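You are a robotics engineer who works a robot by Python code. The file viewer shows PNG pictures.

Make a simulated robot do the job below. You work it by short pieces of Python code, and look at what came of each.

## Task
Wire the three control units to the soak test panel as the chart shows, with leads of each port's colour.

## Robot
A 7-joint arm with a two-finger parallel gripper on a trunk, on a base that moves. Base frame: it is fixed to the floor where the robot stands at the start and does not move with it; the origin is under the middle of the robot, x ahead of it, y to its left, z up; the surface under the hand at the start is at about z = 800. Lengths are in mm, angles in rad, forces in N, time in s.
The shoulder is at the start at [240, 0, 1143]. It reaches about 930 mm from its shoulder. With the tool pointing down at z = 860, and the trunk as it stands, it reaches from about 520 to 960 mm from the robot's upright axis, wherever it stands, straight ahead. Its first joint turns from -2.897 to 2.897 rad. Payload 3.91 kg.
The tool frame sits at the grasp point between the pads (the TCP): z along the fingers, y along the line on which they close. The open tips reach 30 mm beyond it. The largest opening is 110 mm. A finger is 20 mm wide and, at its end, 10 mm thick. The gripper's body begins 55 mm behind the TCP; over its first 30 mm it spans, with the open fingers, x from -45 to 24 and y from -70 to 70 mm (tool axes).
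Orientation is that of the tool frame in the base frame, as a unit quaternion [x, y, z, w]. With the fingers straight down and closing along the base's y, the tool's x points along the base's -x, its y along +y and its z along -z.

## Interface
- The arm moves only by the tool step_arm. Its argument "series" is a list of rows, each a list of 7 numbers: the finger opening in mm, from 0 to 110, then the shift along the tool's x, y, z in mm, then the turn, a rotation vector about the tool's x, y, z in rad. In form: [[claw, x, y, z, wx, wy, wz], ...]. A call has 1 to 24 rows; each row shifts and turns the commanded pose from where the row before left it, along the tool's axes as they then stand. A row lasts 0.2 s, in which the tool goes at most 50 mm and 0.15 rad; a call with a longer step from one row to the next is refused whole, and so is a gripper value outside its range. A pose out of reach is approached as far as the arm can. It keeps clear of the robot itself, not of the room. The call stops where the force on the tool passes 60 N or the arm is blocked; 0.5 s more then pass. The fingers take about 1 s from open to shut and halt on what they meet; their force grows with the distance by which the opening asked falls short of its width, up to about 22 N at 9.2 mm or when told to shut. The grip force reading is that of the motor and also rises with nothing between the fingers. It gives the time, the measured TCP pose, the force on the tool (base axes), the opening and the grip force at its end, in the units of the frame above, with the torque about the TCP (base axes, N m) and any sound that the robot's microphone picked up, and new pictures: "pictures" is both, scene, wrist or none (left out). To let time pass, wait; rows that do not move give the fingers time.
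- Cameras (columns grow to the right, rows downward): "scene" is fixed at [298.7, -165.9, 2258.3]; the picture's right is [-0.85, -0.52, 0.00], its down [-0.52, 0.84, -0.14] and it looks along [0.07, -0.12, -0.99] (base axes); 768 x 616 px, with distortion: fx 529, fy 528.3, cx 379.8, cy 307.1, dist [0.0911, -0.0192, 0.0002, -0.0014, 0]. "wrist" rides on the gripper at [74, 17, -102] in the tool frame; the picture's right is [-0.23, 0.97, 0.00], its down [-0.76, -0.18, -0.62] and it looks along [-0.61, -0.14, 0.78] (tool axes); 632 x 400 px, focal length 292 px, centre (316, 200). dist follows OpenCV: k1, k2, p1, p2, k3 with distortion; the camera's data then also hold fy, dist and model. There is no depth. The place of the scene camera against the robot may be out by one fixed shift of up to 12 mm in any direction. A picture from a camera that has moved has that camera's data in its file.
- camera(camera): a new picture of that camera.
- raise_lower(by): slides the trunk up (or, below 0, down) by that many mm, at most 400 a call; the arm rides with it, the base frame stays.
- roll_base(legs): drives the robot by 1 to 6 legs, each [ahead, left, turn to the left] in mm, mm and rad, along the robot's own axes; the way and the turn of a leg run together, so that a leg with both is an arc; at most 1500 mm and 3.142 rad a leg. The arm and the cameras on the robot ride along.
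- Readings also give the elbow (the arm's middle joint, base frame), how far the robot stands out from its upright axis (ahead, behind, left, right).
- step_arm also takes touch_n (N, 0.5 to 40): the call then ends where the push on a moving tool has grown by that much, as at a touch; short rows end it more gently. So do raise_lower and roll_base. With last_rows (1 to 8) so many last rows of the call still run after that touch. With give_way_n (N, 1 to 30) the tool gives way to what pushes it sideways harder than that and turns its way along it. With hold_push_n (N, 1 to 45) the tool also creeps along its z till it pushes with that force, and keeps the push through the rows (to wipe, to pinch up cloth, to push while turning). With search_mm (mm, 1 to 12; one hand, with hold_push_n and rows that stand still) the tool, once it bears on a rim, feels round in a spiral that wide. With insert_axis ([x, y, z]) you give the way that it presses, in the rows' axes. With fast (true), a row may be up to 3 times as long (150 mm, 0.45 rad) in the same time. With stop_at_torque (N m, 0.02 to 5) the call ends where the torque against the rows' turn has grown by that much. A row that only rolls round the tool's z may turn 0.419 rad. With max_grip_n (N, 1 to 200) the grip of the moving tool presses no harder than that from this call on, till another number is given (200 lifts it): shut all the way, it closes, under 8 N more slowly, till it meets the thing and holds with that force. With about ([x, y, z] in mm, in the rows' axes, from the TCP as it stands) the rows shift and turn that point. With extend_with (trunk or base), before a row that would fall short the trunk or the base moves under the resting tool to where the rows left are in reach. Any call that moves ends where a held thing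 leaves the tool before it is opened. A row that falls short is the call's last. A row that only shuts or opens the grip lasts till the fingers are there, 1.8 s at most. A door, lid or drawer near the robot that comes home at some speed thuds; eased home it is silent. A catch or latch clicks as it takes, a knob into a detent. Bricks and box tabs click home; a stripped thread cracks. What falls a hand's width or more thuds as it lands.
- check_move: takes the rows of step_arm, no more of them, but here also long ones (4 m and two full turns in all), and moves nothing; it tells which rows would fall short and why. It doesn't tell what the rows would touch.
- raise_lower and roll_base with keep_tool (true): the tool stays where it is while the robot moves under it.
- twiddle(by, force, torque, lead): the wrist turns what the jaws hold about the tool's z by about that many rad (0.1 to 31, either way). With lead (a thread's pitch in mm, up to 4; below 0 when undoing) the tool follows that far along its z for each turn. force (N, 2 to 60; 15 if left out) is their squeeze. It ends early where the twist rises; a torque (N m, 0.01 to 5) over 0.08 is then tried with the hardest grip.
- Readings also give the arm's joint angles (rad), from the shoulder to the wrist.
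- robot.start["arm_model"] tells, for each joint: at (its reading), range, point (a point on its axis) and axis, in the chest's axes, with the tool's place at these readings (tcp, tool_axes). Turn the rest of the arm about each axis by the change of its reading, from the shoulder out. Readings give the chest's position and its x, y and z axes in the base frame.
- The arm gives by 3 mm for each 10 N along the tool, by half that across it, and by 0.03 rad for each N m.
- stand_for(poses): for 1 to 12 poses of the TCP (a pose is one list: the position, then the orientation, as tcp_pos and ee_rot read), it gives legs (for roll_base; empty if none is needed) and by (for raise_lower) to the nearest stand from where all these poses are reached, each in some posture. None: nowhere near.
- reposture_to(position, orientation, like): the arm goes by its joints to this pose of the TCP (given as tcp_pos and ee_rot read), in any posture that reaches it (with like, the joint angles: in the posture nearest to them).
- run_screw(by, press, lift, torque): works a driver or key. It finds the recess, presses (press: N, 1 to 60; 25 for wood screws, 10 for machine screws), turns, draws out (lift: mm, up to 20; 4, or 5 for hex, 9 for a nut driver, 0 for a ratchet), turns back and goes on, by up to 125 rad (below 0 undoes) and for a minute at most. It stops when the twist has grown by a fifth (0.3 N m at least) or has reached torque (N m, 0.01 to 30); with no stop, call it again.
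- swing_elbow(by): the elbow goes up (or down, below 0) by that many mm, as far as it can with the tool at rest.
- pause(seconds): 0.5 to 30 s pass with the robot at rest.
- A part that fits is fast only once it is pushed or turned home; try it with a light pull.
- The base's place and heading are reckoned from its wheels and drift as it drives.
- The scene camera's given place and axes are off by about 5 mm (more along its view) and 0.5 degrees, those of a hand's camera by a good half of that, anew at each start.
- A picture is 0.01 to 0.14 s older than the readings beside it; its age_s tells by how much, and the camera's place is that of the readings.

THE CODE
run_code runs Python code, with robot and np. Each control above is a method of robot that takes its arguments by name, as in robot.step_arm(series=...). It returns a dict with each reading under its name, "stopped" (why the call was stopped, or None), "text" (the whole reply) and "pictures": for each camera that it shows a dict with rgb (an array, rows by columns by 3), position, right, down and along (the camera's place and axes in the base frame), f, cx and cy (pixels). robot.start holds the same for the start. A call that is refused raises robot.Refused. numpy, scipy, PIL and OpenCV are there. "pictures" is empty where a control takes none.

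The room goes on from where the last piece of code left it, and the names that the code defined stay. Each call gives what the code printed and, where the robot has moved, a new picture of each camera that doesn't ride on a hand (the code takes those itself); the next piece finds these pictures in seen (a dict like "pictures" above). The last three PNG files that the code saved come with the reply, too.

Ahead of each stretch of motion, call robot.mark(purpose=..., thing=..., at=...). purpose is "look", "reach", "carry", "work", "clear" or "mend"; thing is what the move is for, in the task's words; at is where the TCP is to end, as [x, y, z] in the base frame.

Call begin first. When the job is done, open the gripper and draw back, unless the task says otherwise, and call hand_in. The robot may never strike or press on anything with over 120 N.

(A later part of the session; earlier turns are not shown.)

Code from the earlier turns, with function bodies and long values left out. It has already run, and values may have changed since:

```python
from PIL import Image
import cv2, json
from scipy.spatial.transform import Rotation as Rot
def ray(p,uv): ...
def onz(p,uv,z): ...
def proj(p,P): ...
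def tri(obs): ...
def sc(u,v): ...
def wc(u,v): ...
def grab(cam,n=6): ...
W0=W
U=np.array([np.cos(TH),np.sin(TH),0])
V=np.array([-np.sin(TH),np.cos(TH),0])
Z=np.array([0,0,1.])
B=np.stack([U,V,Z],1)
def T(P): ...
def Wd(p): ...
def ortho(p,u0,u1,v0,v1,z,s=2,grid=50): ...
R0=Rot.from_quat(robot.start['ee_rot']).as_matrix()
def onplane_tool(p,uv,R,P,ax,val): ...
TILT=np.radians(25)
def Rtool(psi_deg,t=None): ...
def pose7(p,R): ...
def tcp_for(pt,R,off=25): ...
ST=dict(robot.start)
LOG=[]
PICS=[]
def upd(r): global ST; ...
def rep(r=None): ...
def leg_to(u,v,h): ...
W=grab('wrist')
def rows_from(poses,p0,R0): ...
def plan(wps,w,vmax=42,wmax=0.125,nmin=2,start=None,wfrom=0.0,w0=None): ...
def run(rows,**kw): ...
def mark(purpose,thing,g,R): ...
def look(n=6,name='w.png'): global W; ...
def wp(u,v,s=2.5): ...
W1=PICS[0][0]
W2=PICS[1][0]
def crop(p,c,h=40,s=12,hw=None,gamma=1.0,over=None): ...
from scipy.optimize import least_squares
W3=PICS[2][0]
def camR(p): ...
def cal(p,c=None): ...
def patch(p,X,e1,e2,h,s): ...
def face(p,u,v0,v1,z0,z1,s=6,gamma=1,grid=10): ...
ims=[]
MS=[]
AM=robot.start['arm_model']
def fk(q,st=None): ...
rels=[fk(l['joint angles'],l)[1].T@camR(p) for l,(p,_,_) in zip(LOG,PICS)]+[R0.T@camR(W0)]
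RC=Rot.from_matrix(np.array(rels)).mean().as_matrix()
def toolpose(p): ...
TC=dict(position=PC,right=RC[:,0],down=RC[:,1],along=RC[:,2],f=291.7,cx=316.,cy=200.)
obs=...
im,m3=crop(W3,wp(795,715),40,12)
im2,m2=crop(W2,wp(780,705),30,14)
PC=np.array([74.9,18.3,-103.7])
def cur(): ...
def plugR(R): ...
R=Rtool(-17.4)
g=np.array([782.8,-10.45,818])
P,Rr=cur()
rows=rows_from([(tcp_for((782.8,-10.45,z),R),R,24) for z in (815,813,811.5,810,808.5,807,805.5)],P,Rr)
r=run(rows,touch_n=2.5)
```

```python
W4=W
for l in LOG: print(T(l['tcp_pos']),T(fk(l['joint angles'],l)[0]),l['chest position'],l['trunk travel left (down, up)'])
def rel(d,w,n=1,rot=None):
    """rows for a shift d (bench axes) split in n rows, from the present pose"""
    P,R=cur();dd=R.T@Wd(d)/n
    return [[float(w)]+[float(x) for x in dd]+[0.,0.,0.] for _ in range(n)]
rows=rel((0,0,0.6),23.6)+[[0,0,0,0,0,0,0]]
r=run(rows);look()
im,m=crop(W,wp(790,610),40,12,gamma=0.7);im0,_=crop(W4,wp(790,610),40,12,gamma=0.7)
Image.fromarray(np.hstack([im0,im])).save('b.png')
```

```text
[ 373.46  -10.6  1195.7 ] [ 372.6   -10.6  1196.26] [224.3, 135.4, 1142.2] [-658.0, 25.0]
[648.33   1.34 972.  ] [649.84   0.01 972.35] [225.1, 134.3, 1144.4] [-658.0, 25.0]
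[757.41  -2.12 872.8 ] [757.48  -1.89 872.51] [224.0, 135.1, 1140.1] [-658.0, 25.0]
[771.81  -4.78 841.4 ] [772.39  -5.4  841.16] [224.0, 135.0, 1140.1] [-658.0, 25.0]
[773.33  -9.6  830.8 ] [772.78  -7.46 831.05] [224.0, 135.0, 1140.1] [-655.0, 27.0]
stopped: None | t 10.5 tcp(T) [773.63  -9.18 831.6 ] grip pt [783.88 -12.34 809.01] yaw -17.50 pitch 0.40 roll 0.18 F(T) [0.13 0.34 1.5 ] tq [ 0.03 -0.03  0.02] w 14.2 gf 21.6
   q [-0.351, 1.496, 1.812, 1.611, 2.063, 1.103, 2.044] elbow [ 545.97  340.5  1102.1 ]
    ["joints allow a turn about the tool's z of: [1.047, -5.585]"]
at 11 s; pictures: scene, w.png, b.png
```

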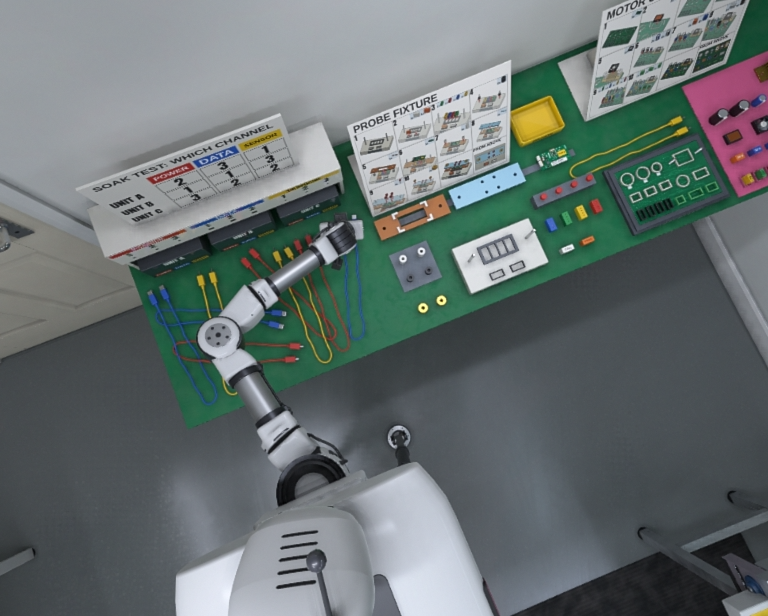

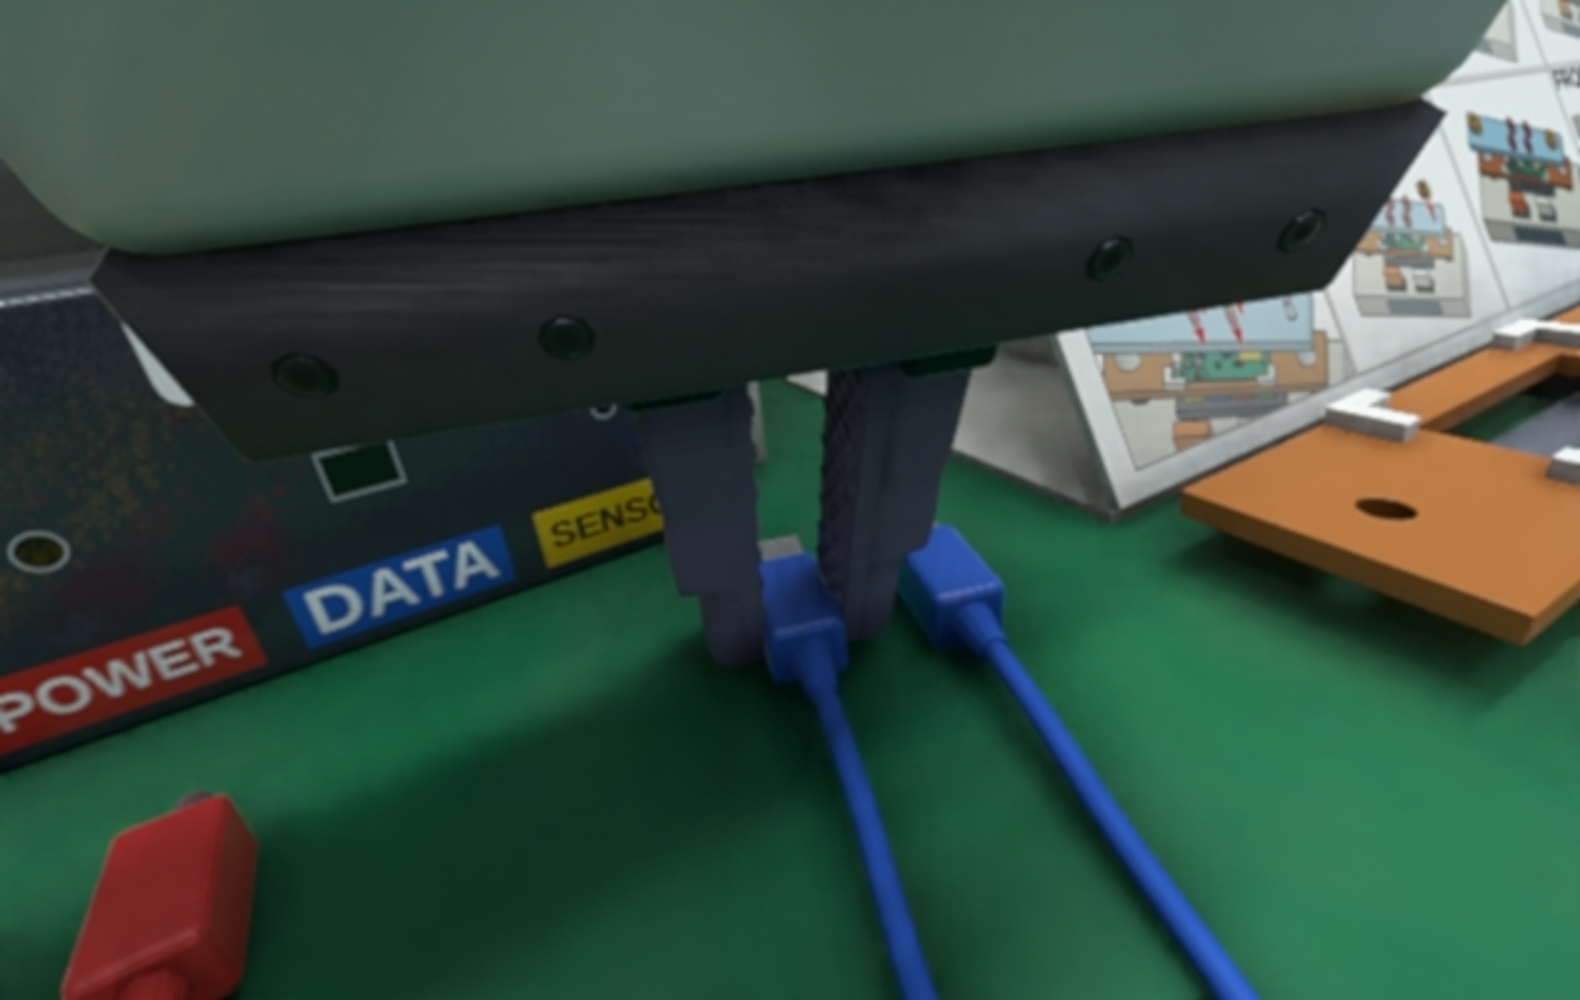

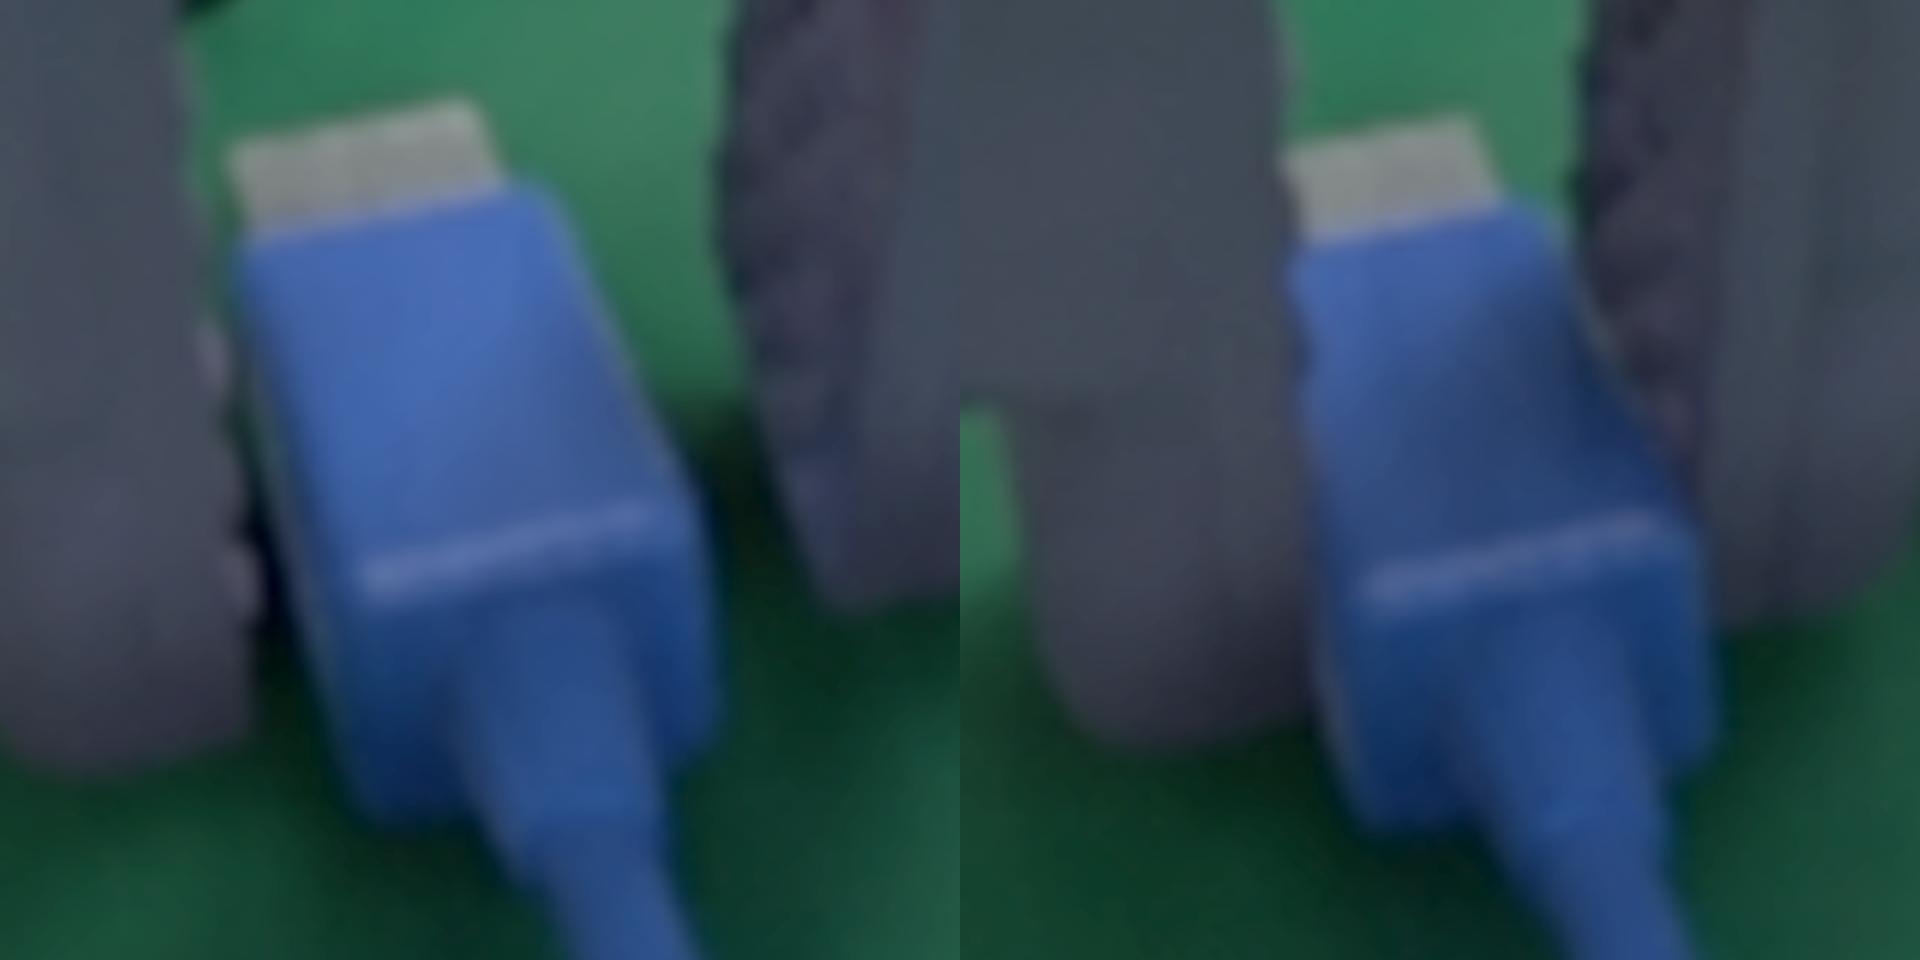

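```python
W5=W
def gray(im): return cv2.cvtColor(im,cv2.COLOR_RGB2GRAY).astype(np.float32)
def match(pref,p,X,e1,e2,h,s=4,search=5):
    a=patch(pref,X,e1,e2,h,s).astype(np.float32);b=patch(p,X,e1,e2,h+search,s).astype(np.float32)
    c=cv2.matchTemplate(b,a,cv2.TM_CCOEFF_NORMED);_,mx,_,(x,y)=cv2.minMaxLoc(c)
    if 0<x<c.shape[1]-1 and 0<y<c.shape[0]-1:
        dx=0.5*(c[y,x-1]-c[y,x+1])/(c[y,x-1]-2*c[y,x]+c[y,x+1]);dy=0.5*(c[y-1,x]-c[y+1,x])/(c[y-1,x]-2*c[y,x]+c[y+1,x])
    else: return None,0
    return proj(p,X+e1*((x+dx)/s-search)+e2*((y+dy)/s-search))[0],mx
def onu(p,uv,u):
    o,d=ray(p,uv);return o+d*(u-o@U)/(d@U)
feats=[]
for (v,z,h) in [(108.5,841,6),(56.5,841,9),(125,812,8),(108,812,8),(90,812,8),(74,812,8),(56,812,8),(38,812,8),(22,812,6),(76,866,8),(56,866,8),(36,866,8)]:
    feats.append((onu(W3,proj(W3,Wd((838,v,z)))[0],836),-V,-Z,h))
feats.append((onz(W3,wp(1281,637),816),U,V,9))
feats.append((onz(W3,wp(1288,535),820),U,V,12))
feats.append((onz(W3,wp(1480,610),820),U,V,12))
feats.append((onz(W3,wp(1455,452),820),U,V,12))
feats.append((onz(W3,wp(1121,612),816),U,V,7))
feats.append((onz(W3,wp(1070,615),803),U,V,7))
feats.append((onz(W3,wp(768,438),803),U,V,9))
ims=[W2,W3,W4,W5]
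OB=[]
for j,(X,e1,e2,h) in enumerate(feats):
    o=[]
    for i,p in enumerate(ims):
        if p is W3: OB.append((j,i,proj(p,X)[0]));continue
        uv,mx=match(W3,p,X,e1,e2,h)
        o.append(round(float(mx),2))
        if mx>0.85: OB.append((j,i,uv))
    Xt,e=tri([(ims[i],uv) for jj,i,uv in OB if jj==j]) if sum(1 for a in OB if a[0]==j)>1 else (X,[])
    print(j,o,T(Xt),np.array(e))
```

```text
0 [0.75, 0.81, 0.85] [836.   107.81 842.02] []
1 [0.88, 0.76, 0.86] [837.33  56.4  840.83] [0.29 0.72 0.39]
2 [0.91, 0.73, 0.78] [834.11 123.47 814.34] [0.26 0.5 ]
3 [0.9, 0.99, 0.99] [835.22 107.13 813.53] [0.27 0.48 1.4  1.55]
4 [0.93, 0.99, 0.99] [835.02  89.35 813.63] [0.23 0.51 1.34 1.42]
5 [0.96, 0.99, 0.99] [835.08  73.62 813.58] [0.22 0.51 1.29 1.34]
6 [0.94, 0.99, 0.99] [835.38  55.9  813.41] [0.25 0.44 1.31 1.19]
7 [0.97, 0.99, 0.99] [835.55  38.13 813.3 ] [0.38 0.43 1.36 1.04]
8 [0.9, 0.97, 0.98] [836.01  22.35 812.95] [0.41 0.48 1.39 0.97]
9 [0.96, 0.38, 0.37] [833.31  75.28 867.75] [0.06 0.11]
10 [0.97, 0.0, 0.0] [833.81  55.7  867.56] [0.11 0.15]
11 [0.97, 0.33, 0.0] [834.03  36.07 867.42] [0.19 0.3 ]
12 [0.98, 1.0, 1.0] [ 728.33 -113.7   817.58] [0.67 0.45 2.21 1.  ]
13 [0.94, 0.94, 0.94] [ 749.76 -151.52  822.29] [0.73 0.36 2.08 0.86]
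14 [0.95, 0.08, 0.09] [ 706.11 -150.53  822.32] [0.52 0.85]
15 [0.94, 0.65, 0.67] [ 748.37 -239.67  822.44] [0.42 0.56]
16 [0.87, 0.85, 0.84] [756.53 -94.4  815.96] [0.71 1.13]
17 [0.88, 0.96, 0.96] [771.72 -93.23 806.85] [0.29 0.7  1.31 1.39]
18 [0.63, 0.0, 0.0] [958.09 -93.84 803.  ] []
at 11 s; pictures: none, as the robot has not moved
```

```python
def moved(p,c):
    q=dict(p);q['position']=np.array(p['position'])+c[:3];M=Rot.from_rotvec(c[3:6]).as_matrix()@camR(p);q['right'],q['down'],q['along']=M.T;return q
OB=[o for o in OB if o[0] not in (0,1,18,17)]
m4=crop(W4,wp(790,610),40,12)[1]
extra={'tipL':[(0,m2(133,238)),(1,m3(266,142)),(2,m4(228,150))],'tipR':[(0,m2(280,224)),(1,m3(474,98)),(2,m4(470,93))],
 'frontTop':[(0,m2(207,306)),(1,m3(408,222)),(2,m4(392,210))],'rearTop':[(0,m2(203,553)),(1,m3(510,555)),(2,m4(512,545))],'relief':[(0,m2(203,700)),(1,m3(560,805)),(2,m4(598,825))],
 'rearBot':[(0,m2(208,672)),(1,m3(522,748)),(2,m4(540,795))],
 'CP':[(0,wp(439,662)),(1,wp(195,667)),(2,wp(33,548)),(3,wp(38,552))],'CD':[(0,wp(559,628)),(1,wp(441,588))],'cornerR':[(0,wp(740,642)),(1,wp(751,602))],'cornerL':[(0,wp(395,748)),(1,wp(112,853))]}
names=sorted(set(o[0] for o in OB))+list(extra)
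obs=[(names.index(j),i,np.array(uv),0.2) for j,i,uv in OB]+[(names.index(k),i,np.array(uv),0.45) for k,v in extra.items() for i,uv in v]
X0=np.array([tri([(ims[i],uv) for j,i,uv,_ in obs if j==k])[0] for k in range(len(names))])
facei=[names.index(k) for k in [2,3,4,5,6,7,8,9,10,11]]
def unpack(x):
    c=np.r_[0,0,0,x[:3],x[3]];cams=[moved(cal(p,c),x[6+6*i:12+6*i]) for i,p in enumerate(ims)];return cams,x[6+6*len(ims):].reshape(-1,3)
def res(x):
    cams,X=unpack(x);r=[x[:3]/0.005,[x[3]/0.002],[x[5]/0.02]]
    for i in range(len(ims)): r.append(x[6+6*i:12+6*i]/np.array([.7,.7,.7,.003,.003,.003]))
    for j,i,uv,s in obs: r.append((proj(cams[i],X[j])[0]-uv)/s)
    Xt=X[facei]@B;r.append((Xt[:,0]-x[4]-x[5]*(Xt[:,1]-56))/0.1)
    return np.concatenate([np.ravel(a) for a in r])
x0=np.r_[0,0,0,0,835,0,np.zeros(6*len(ims)),X0.ravel()]
sol=least_squares(res,x0,loss='soft_l1');cams,X=unpack(sol.x)
np.set_printoptions(precision=3)
print(sol.cost,sol.x[:6]*[57.3,57.3,57.3,100,1,57.3]);print(sol.x[6:6+6*len(ims)].reshape(-1,6)*[1,1,1,57.3,57.3,57.3])
np.set_printoptions(precision=2)
for n,x in zip(names,X): print(n,T(x))
for c in cams:
    P,R=toolpose(c);print(T(P+25*R[:,2]),np.degrees(np.arcsin(plugR(R)[2])))
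```

```text
8.710431167323312 [ -0.078  -0.01    0.05    0.003 837.564  -0.464]
[[ 0.078 -0.108  0.18  -0.042 -0.003  0.068]
 [ 0.094  0.126 -0.245 -0.024 -0.022 -0.014]
 [-0.332 -0.059 -0.439  0.074 -0.021 -0.131]
 [ 0.132  0.041  0.542 -0.022  0.015  0.043]]
2 [837.01 124.39 812.96]
3 [837.15 107.56 812.89]
4 [837.29  89.73 812.78]
5 [837.42  73.83 812.67]
6 [837.57  55.91 812.57]
7 [837.71  37.97 812.48]
8 [837.84  22.04 812.32]
9 [837.4   75.86 866.38]
10 [837.57  55.94 866.33]
11 [837.72  36.   866.25]
12 [ 728.22 -113.41  817.97]
13 [ 749.62 -151.26  822.67]
14 [ 706.43 -150.43  822.58]
15 [ 748.58 -239.45  822.85]
16 [757.16 -94.57 816.27]
tipL [809.7  -12.2  810.01]
tipR [805.14 -23.38 811.01]
frontTop [796.97 -14.74 811.72]
rearTop [772.29  -6.89 811.52]
relief [761.23  -3.27 807.36]
rearBot [770.27  -5.63 801.19]
CP [836.79 108.09 841.52]
CD [837.28  56.67 841.54]
cornerR [836.61 -24.76 803.98]
cornerL [834.28 137.37 804.5 ]
[661.34  -3.25 949.08] -0.21660588542092277
[769.32  -7.14 850.39] 0.42530179036875515
[784.19 -12.3  808.72] -0.08549215370159367
[784.1  -12.26 809.75] 0.4915614403715507
at 11 s; pictures: none, as the robot has not moved
```

```python
YF=0.4
R=Rtool(YF);g=np.array([808.3,56.4,845.0])
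mark('carry','blue lead to unit C DATA port',g,R)
r=run(plan([((786,-4,832),Rtool(-13)),((797,42,845),Rtool(-2)),(g,R)],0,vmax=25));look()
im,m=crop(W,wp(790,580),40,12,gamma=0.7);im0,_=crop(W5,wp(790,580),40,12,gamma=0.7)
Image.fromarray(np.hstack([im0,im])).save('b.png')
```

```text
stopped: None | t 12.1 tcp(T) [797.61  56.8  865.56] grip pt [808.07  57.02 842.86] yaw 0.62 pitch -0.27 roll 0.28 F(T) [-0.24 -0.18 -1.1 ] tq [-0.02  0.02 -0.01] w 14.1 gf 21.6
   q [-0.428, 1.555, 1.778, 1.614, 2.023, 1.225, 1.843] elbow [ 542.12  365.24 1125.9 ]
    ["joints allow a turn about the tool's z of: [1.222, -5.411]"]
at 12 s; pictures: scene, w.png, b.png
```

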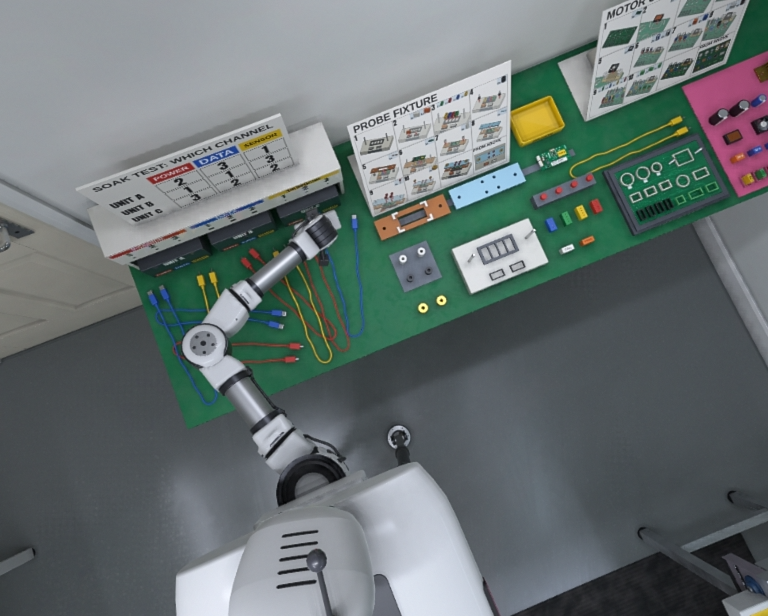

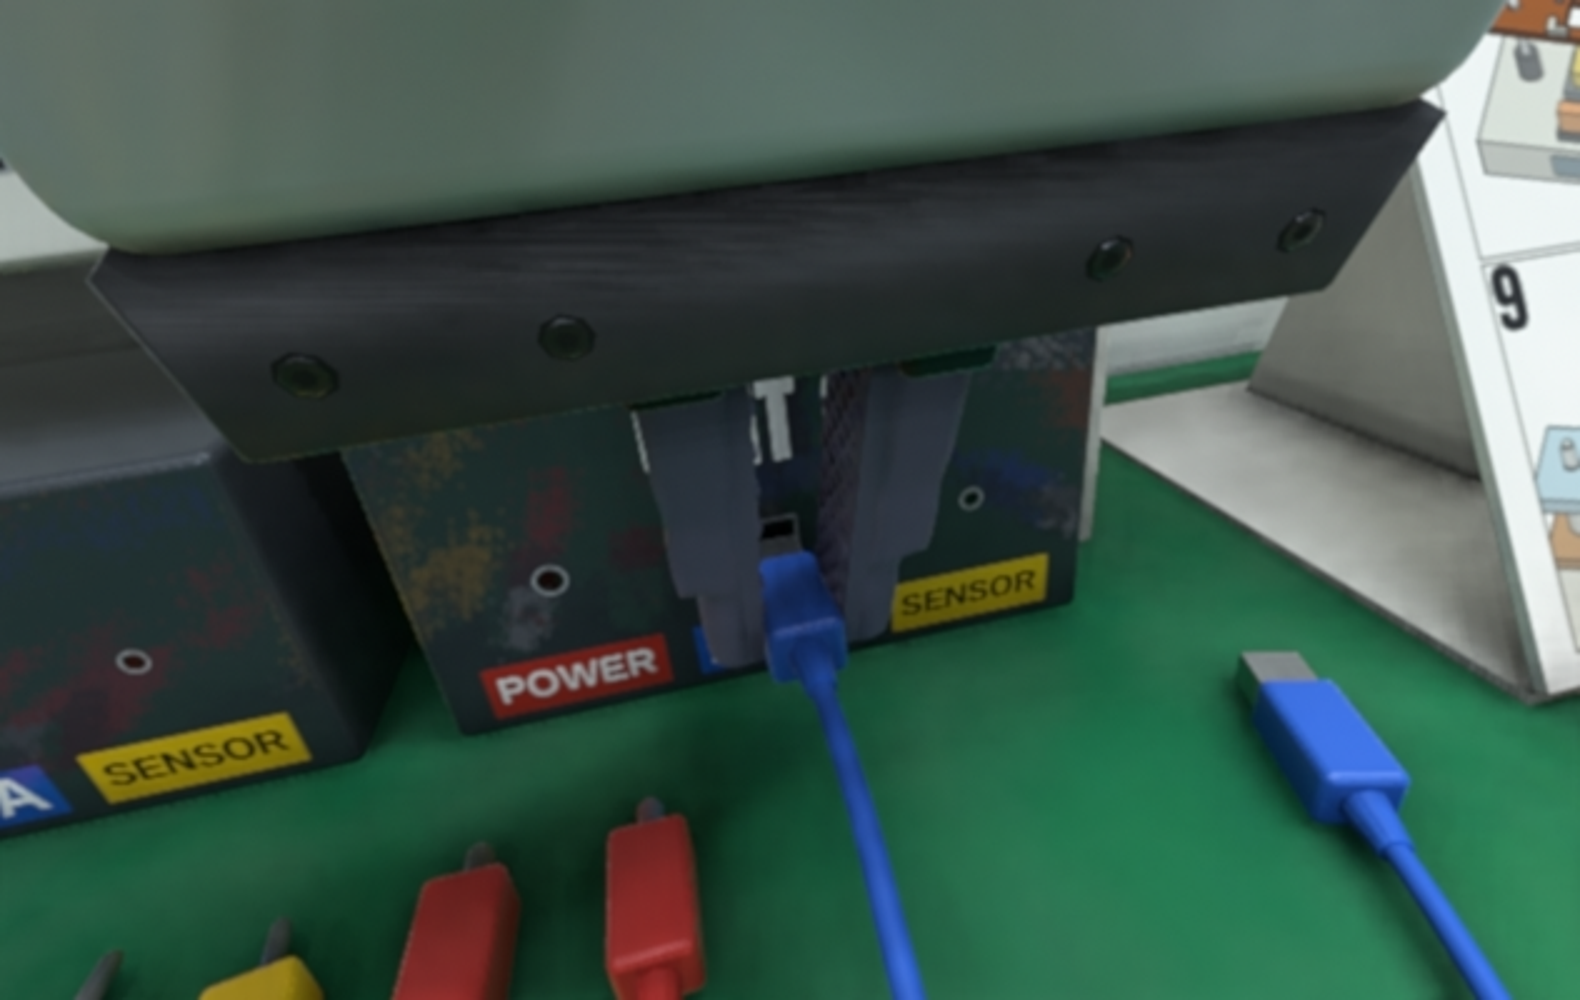

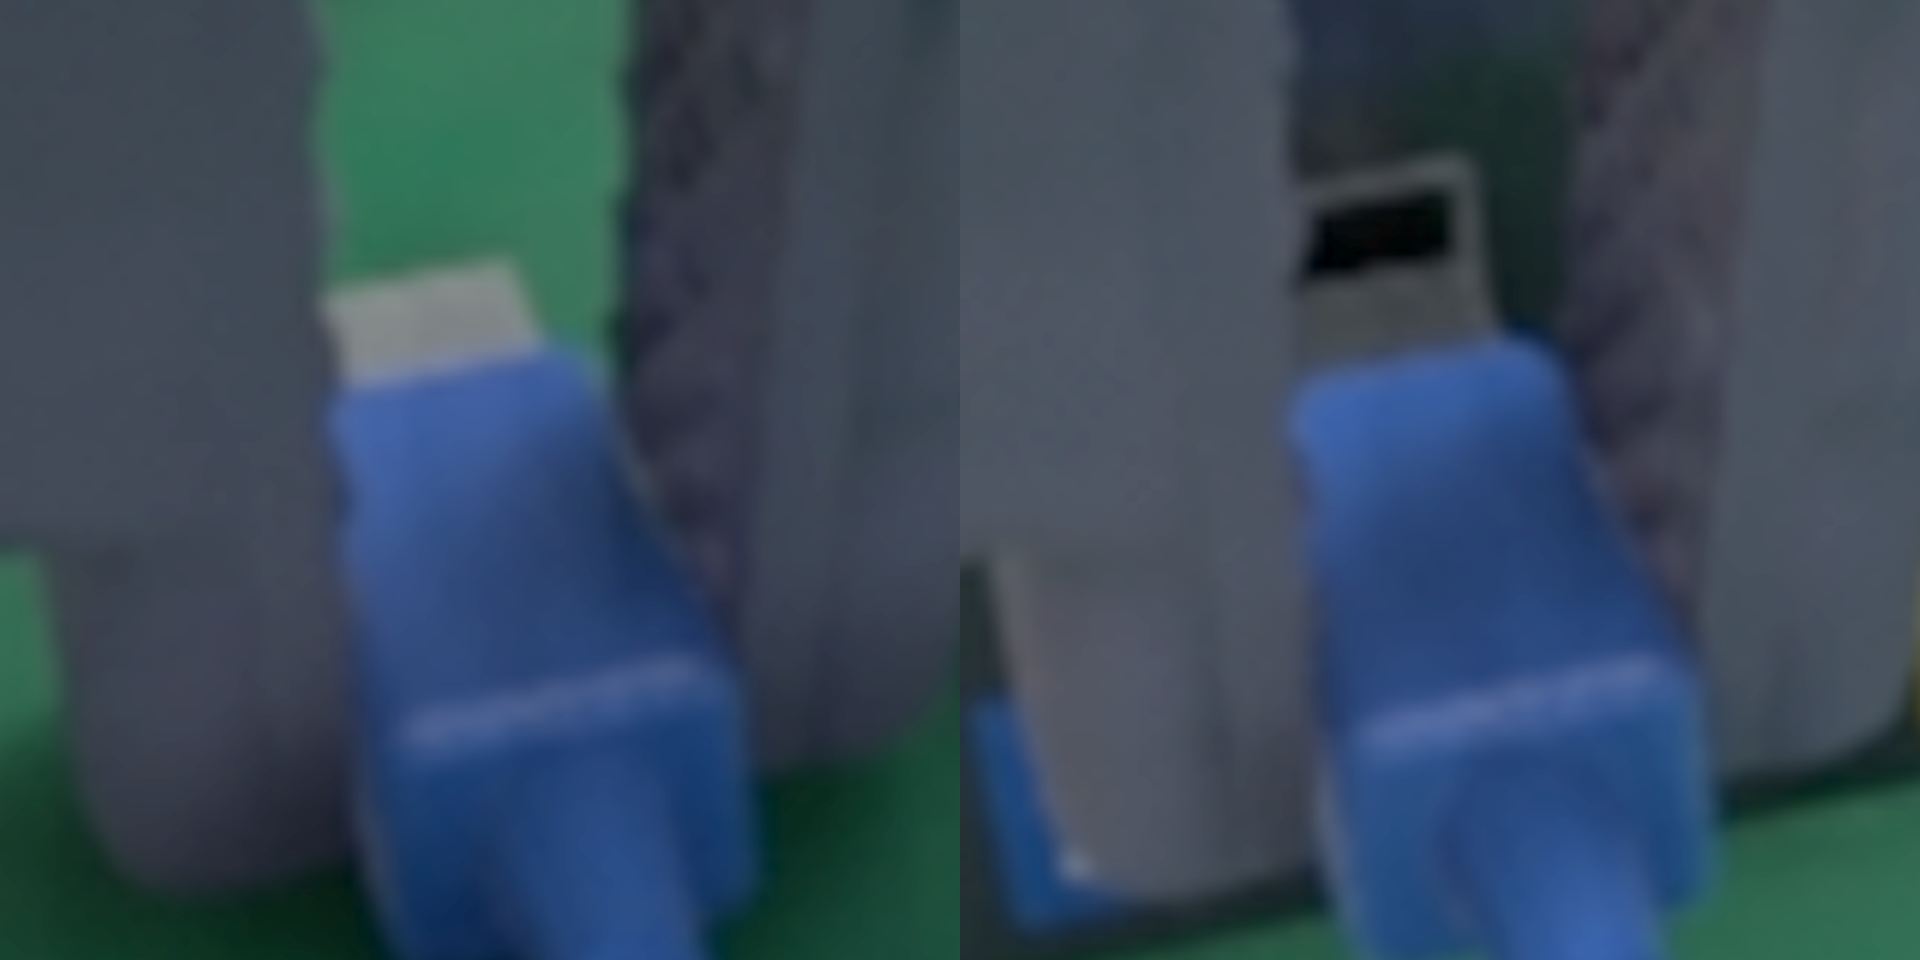

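```python
W6=W;REF3=cams[1];C5=cams[3]
AX=np.array([-np.cos(TILT),0,np.sin(TILT)]);LY=np.array([0,1.,0]);UP=np.cross(AX,LY);G0=np.array([0,0,25.])
PM=np.stack([AX,LY,UP],1)   # plug axes in tool frame
def inplug(c,Xw):
    P,R=toolpose(c);return PM.T@(R.T@(Xw-P)-G0)
for k in ['tipL','tipR','frontTop','rearTop','relief','rearBot']: print(k,inplug(C5,X[names.index(k)]))
def ray_plug(uv,ax,val):
    o,d=ray(TC,uv);o=PM.T@(o-G0);d=PM.T@d;return o+d*(val-o[ax])/d[ax]
print('tipR px',ray_plug(m(508,257),2,0.8),ray_plug(m(508,257),0,24),ray_plug(m(508,257),1,-6))
def blob(p,uv,r=7):
    """centre of a light ring near uv"""
    g=gray(p['rgb']);x0,y0=int(round(uv[0])),int(round(uv[1]))
    a=p['rgb'][y0-r:y0+r+1,x0-r:x0+r+1].astype(float).min(2);a=np.clip(a-np.median(a)-0.2*(a.max()-np.median(a)),0,None)
    yy,xx=np.mgrid[-r:r+1,-r:r+1];return np.array([x0+(a*xx).sum()/a.sum(),y0+(a*yy).sum()/a.sum()])
def onface(p,uv,u0=837.5):
    o,d=ray(p,uv);n=np.cos(np.radians(YF))*U+np.sin(np.radians(YF))*V
    return o+d*((Wd((u0,56,0))-o)@n)/(d@n)
def pnp(p,pts,sp=0.8,sr=0.003,s=0.25):
    def f(c):
        q=moved(p,c);return np.concatenate([c[:3]/sp,c[3:]/sr]+[(proj(q,Xw)[0]-uv)/s for Xw,uv in pts])
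    so=least_squares(f,np.zeros(6),loss='soft_l1');q=moved(p,so.x)
    print('pnp shift',T(so.x[:3]),'rot',T(so.x[3:])*57.3,'res',np.array([np.linalg.norm(proj(q,Xw)[0]-uv) for Xw,uv in pts]));return q
pts=[]
for (v,z,h) in [(125,812,8),(108,812,8),(90,812,8),(18,812,5),(-24,806,4)]:
    Xw=onface(REF3,proj(REF3,Wd((837.5,v,z)))[0]);uv,mx=match(REF3,W6,Xw,-V,-Z,h);print(mx)
    if mx>0.85: pts.append((Xw,uv))
Xw=onface(REF3,blob(W3,wp(195,667),12));print(T(Xw));pts.append((Xw,blob(W6,wp(550,580),10)))
C6=pnp(W6,pts)
for uv in [blob(W6,wp(550,580),10),blob(W6,wp(971,498),7),blob(W6,wp(134,662),9),m(1468-960,152),m(1452-960,190)]: print(T(onface(C6,uv)))
P,R=toolpose(C6);print('G',T(P+25*R[:,2]));print('tipR',T(P+R@(G0+PM@ray_plug(m(508,257),0,24))))
im,mf=crop(W6,wp(1300,720),45,10);Image.fromarray(im).save('a.png')
Image.fromarray(face(REF3,837.5,45,68,830,852,40,0.7,2)).save('c.png')
```

```text
tipL [24.4   7.76  0.02]
tipR [23.42 -4.27  1.07]
frontTop [13.04  1.51  1.85]
rearTop [-12.85   1.58   1.88]
relief [-24.53   1.7   -2.18]
rearBot [-15.25   2.14  -8.43]
tipR px [23.49 -5.95  0.8 ] [24.   -6.04  0.5 ] [23.76 -6.    0.64]
0.9920826554298401
0.9934489727020264
0.9930849671363831
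0.9253318309783936
0.9937922954559326
[837.14 108.25 841.33]
pnp shift [ 0.27 -0.46  0.78] rot [ 0.01 -0.06 -0.1 ] res [0.05 0.08 0.1  0.27 0.22 0.58]
[837.13 108.57 841.34]
[837.86   4.62 841.71]
[836.52 195.83 841.2 ]
[837.55  49.17 847.1 ]
[837.54  50.18 845.15]
G [808.4   56.36 843.76]
tipR [832.46  50.54 844.14]
at 12 s; pictures: a.png, c.png
```

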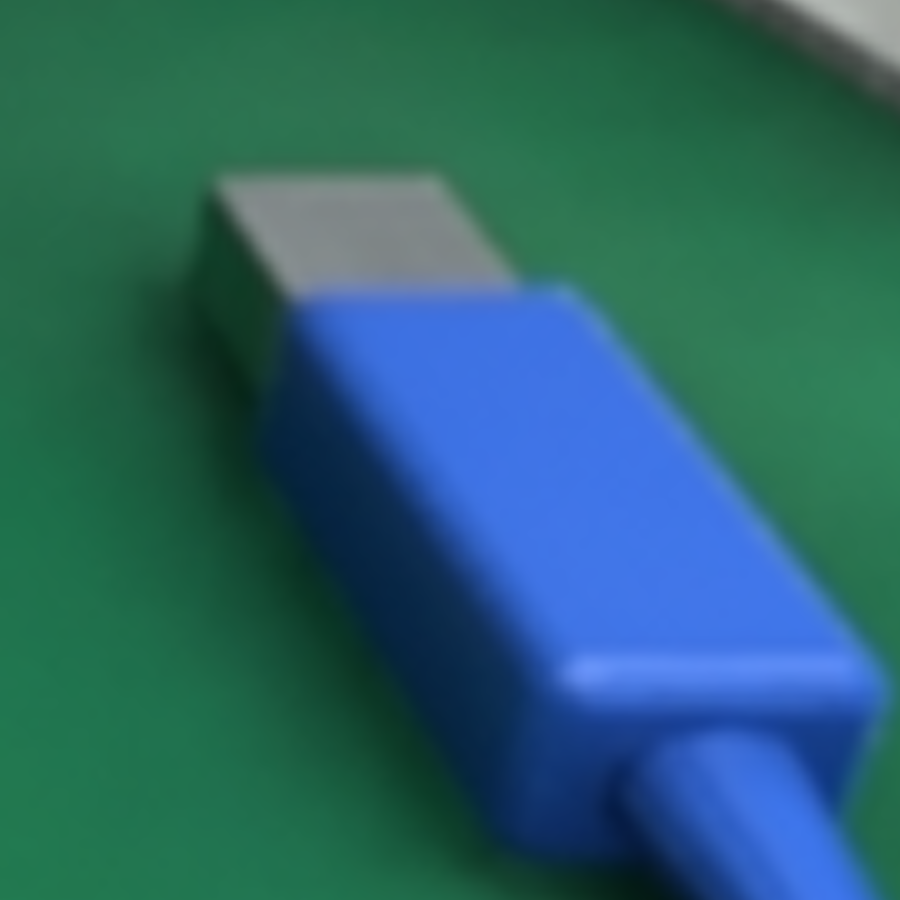

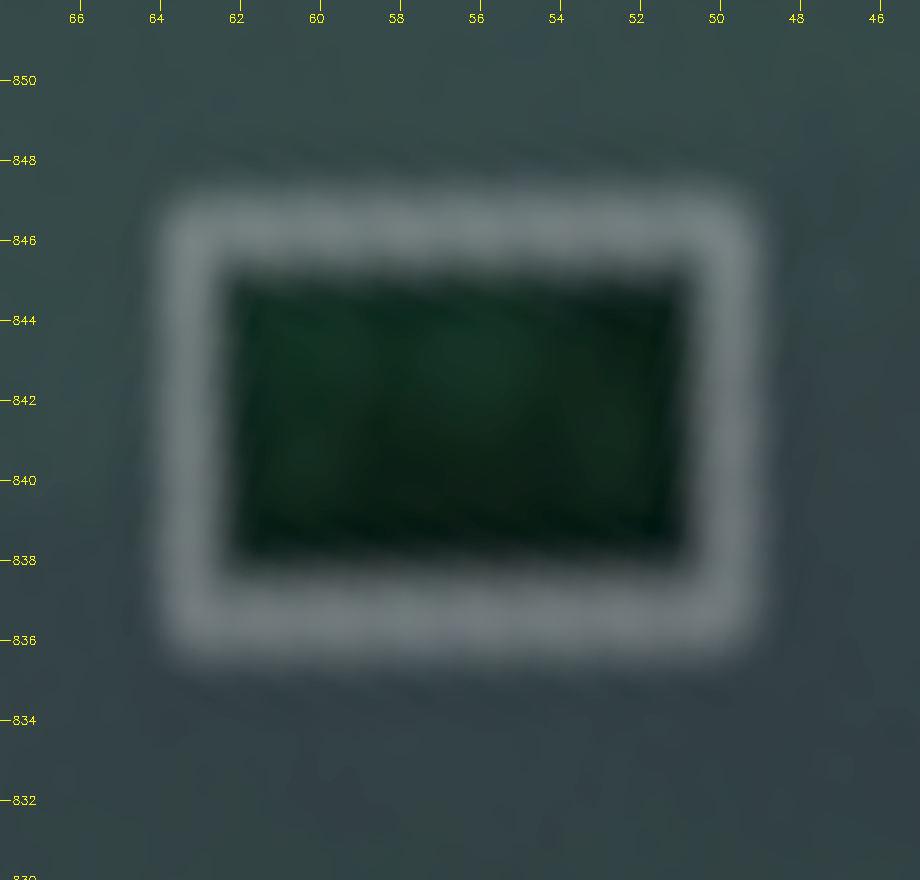

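```python
NF=np.array([np.cos(np.radians(YF)),np.sin(np.radians(YF)),0])
def relrows(ds,w):
    P,R=cur();return [[float(w)]+[float(x) for x in R.T@Wd(d)]+[0.,0.,0.] for d in ds]
mark('work','blue plug into unit C DATA port',(824.5,56.5,845),Rtool(YF))
rows=relrows([NF*1.5+[0,0,1.3]]+[NF*2.0]*9,0)
r=run(rows,touch_n=8);look()
im,m=crop(W,wp(790,580),40,12,gamma=0.7);im0,_=crop(W6,wp(790,580),40,12,gamma=0.7)
Image.fromarray(np.hstack([im0,im])).save('b.png')
```

```text
stopped: stopped in row 9: the force on the tool changed by as much as was asked; the commanded pose now lies on the row's line, as far along as the tool got | t 14.5 tcp(T) [810.89  56.08 868.74] grip pt [821.22  56.21 845.97] yaw 0.43 pitch -0.61 roll 0.12 F(T) [ 0.63 -0.53 -0.3 ] tq [ 0.03 -0.04 -0.01] w 14.1 gf 21.8
   q [-0.412, 1.555, 1.772, 1.562, 1.998, 1.215, 1.885] elbow [ 541.67  361.09 1127.1 ]
    ["joints allow a turn about the tool's z of: [1.222, -5.411]", "stopped in row 9: the force on the tool changed by as much as was asked; the commanded pose now lies on the row's line, as far along as the tool got"]
at 14 s; pictures: scene, w.png, b.png
```

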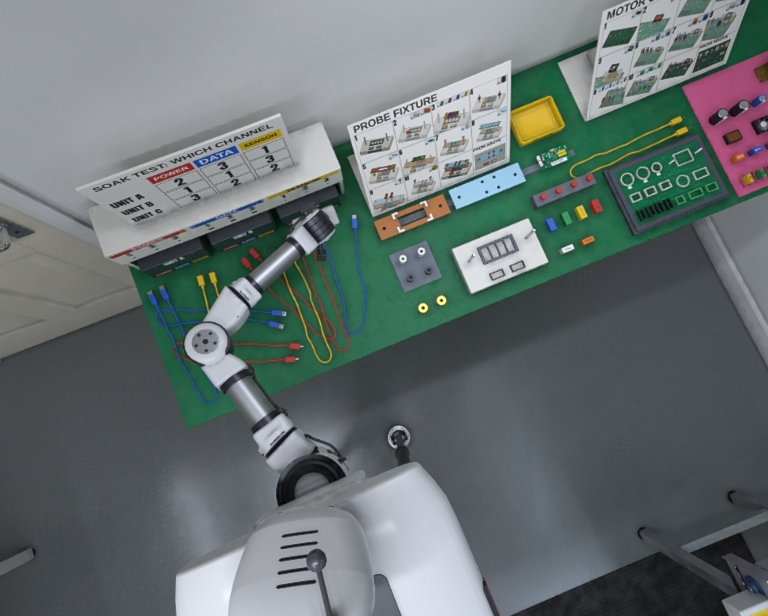

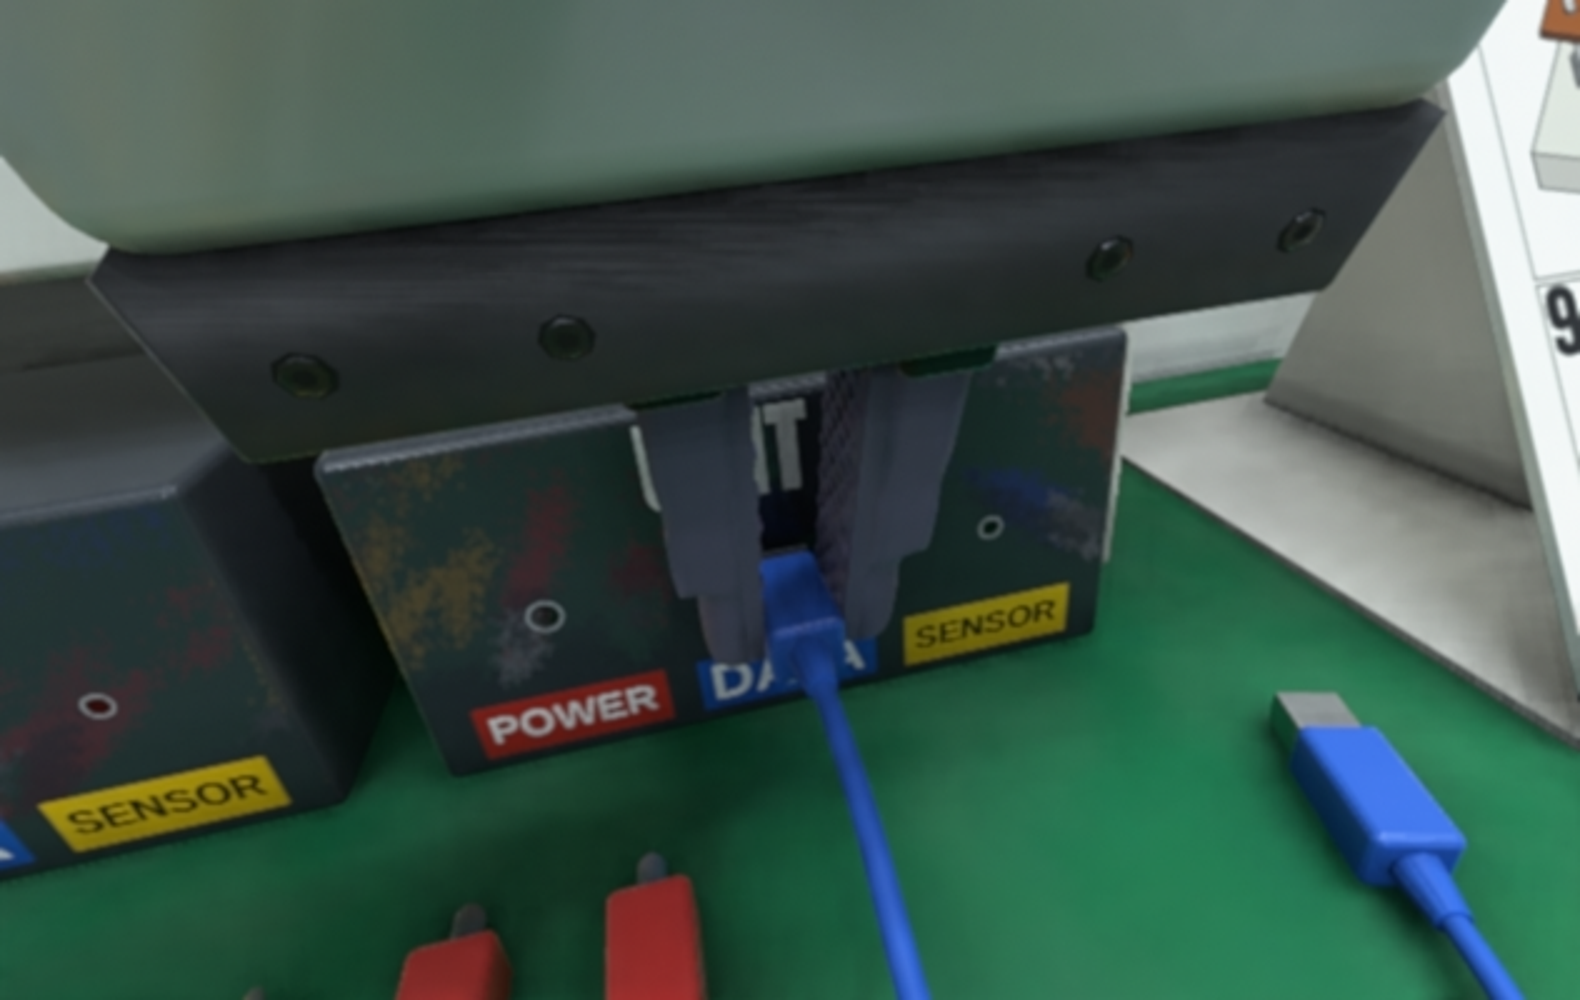

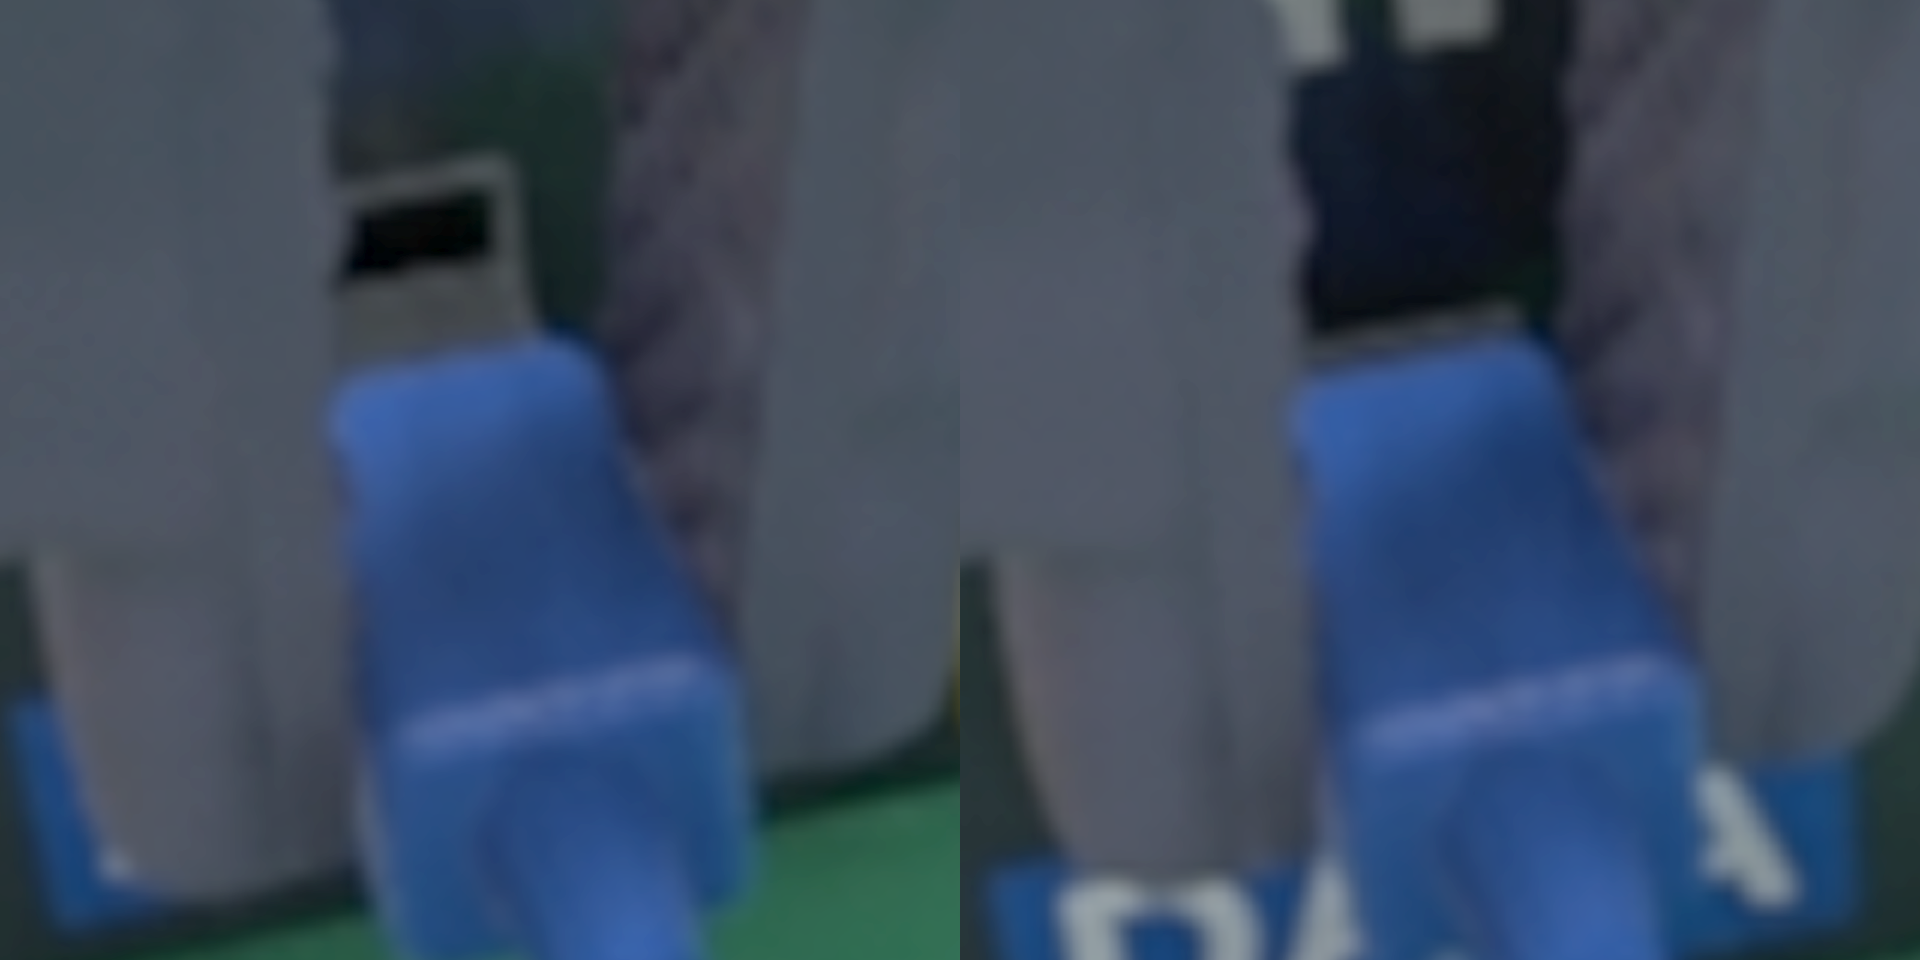

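```python
W7=W
rows=relrows([NF*1.3]*7,0)
r=run(rows,touch_n=22);look()
im,m=crop(W,wp(790,580),40,12,gamma=0.7);im0,_=crop(W7,wp(790,580),40,12,gamma=0.7)
Image.fromarray(np.hstack([im0,im])).save('b.png')
```

```text
stopped: None | t 16.3 tcp(T) [814.49  56.42 867.84] grip pt [824.66  56.5  845.01] yaw 0.55 pitch -1.00 roll -0.03 F(T) [-9.24  1.33  0.2 ] tq [0.04 0.29 0.06] w 14.1 gf 22.3
   q [-0.403, 1.553, 1.77, 1.539, 1.986, 1.211, 1.902] elbow [ 545.71  359.44 1124.6 ]
    ["joints allow a turn about the tool's z of: [1.222, -5.411]", 'heard: snap']
at 16 s; pictures: scene, w.png, b.png
```

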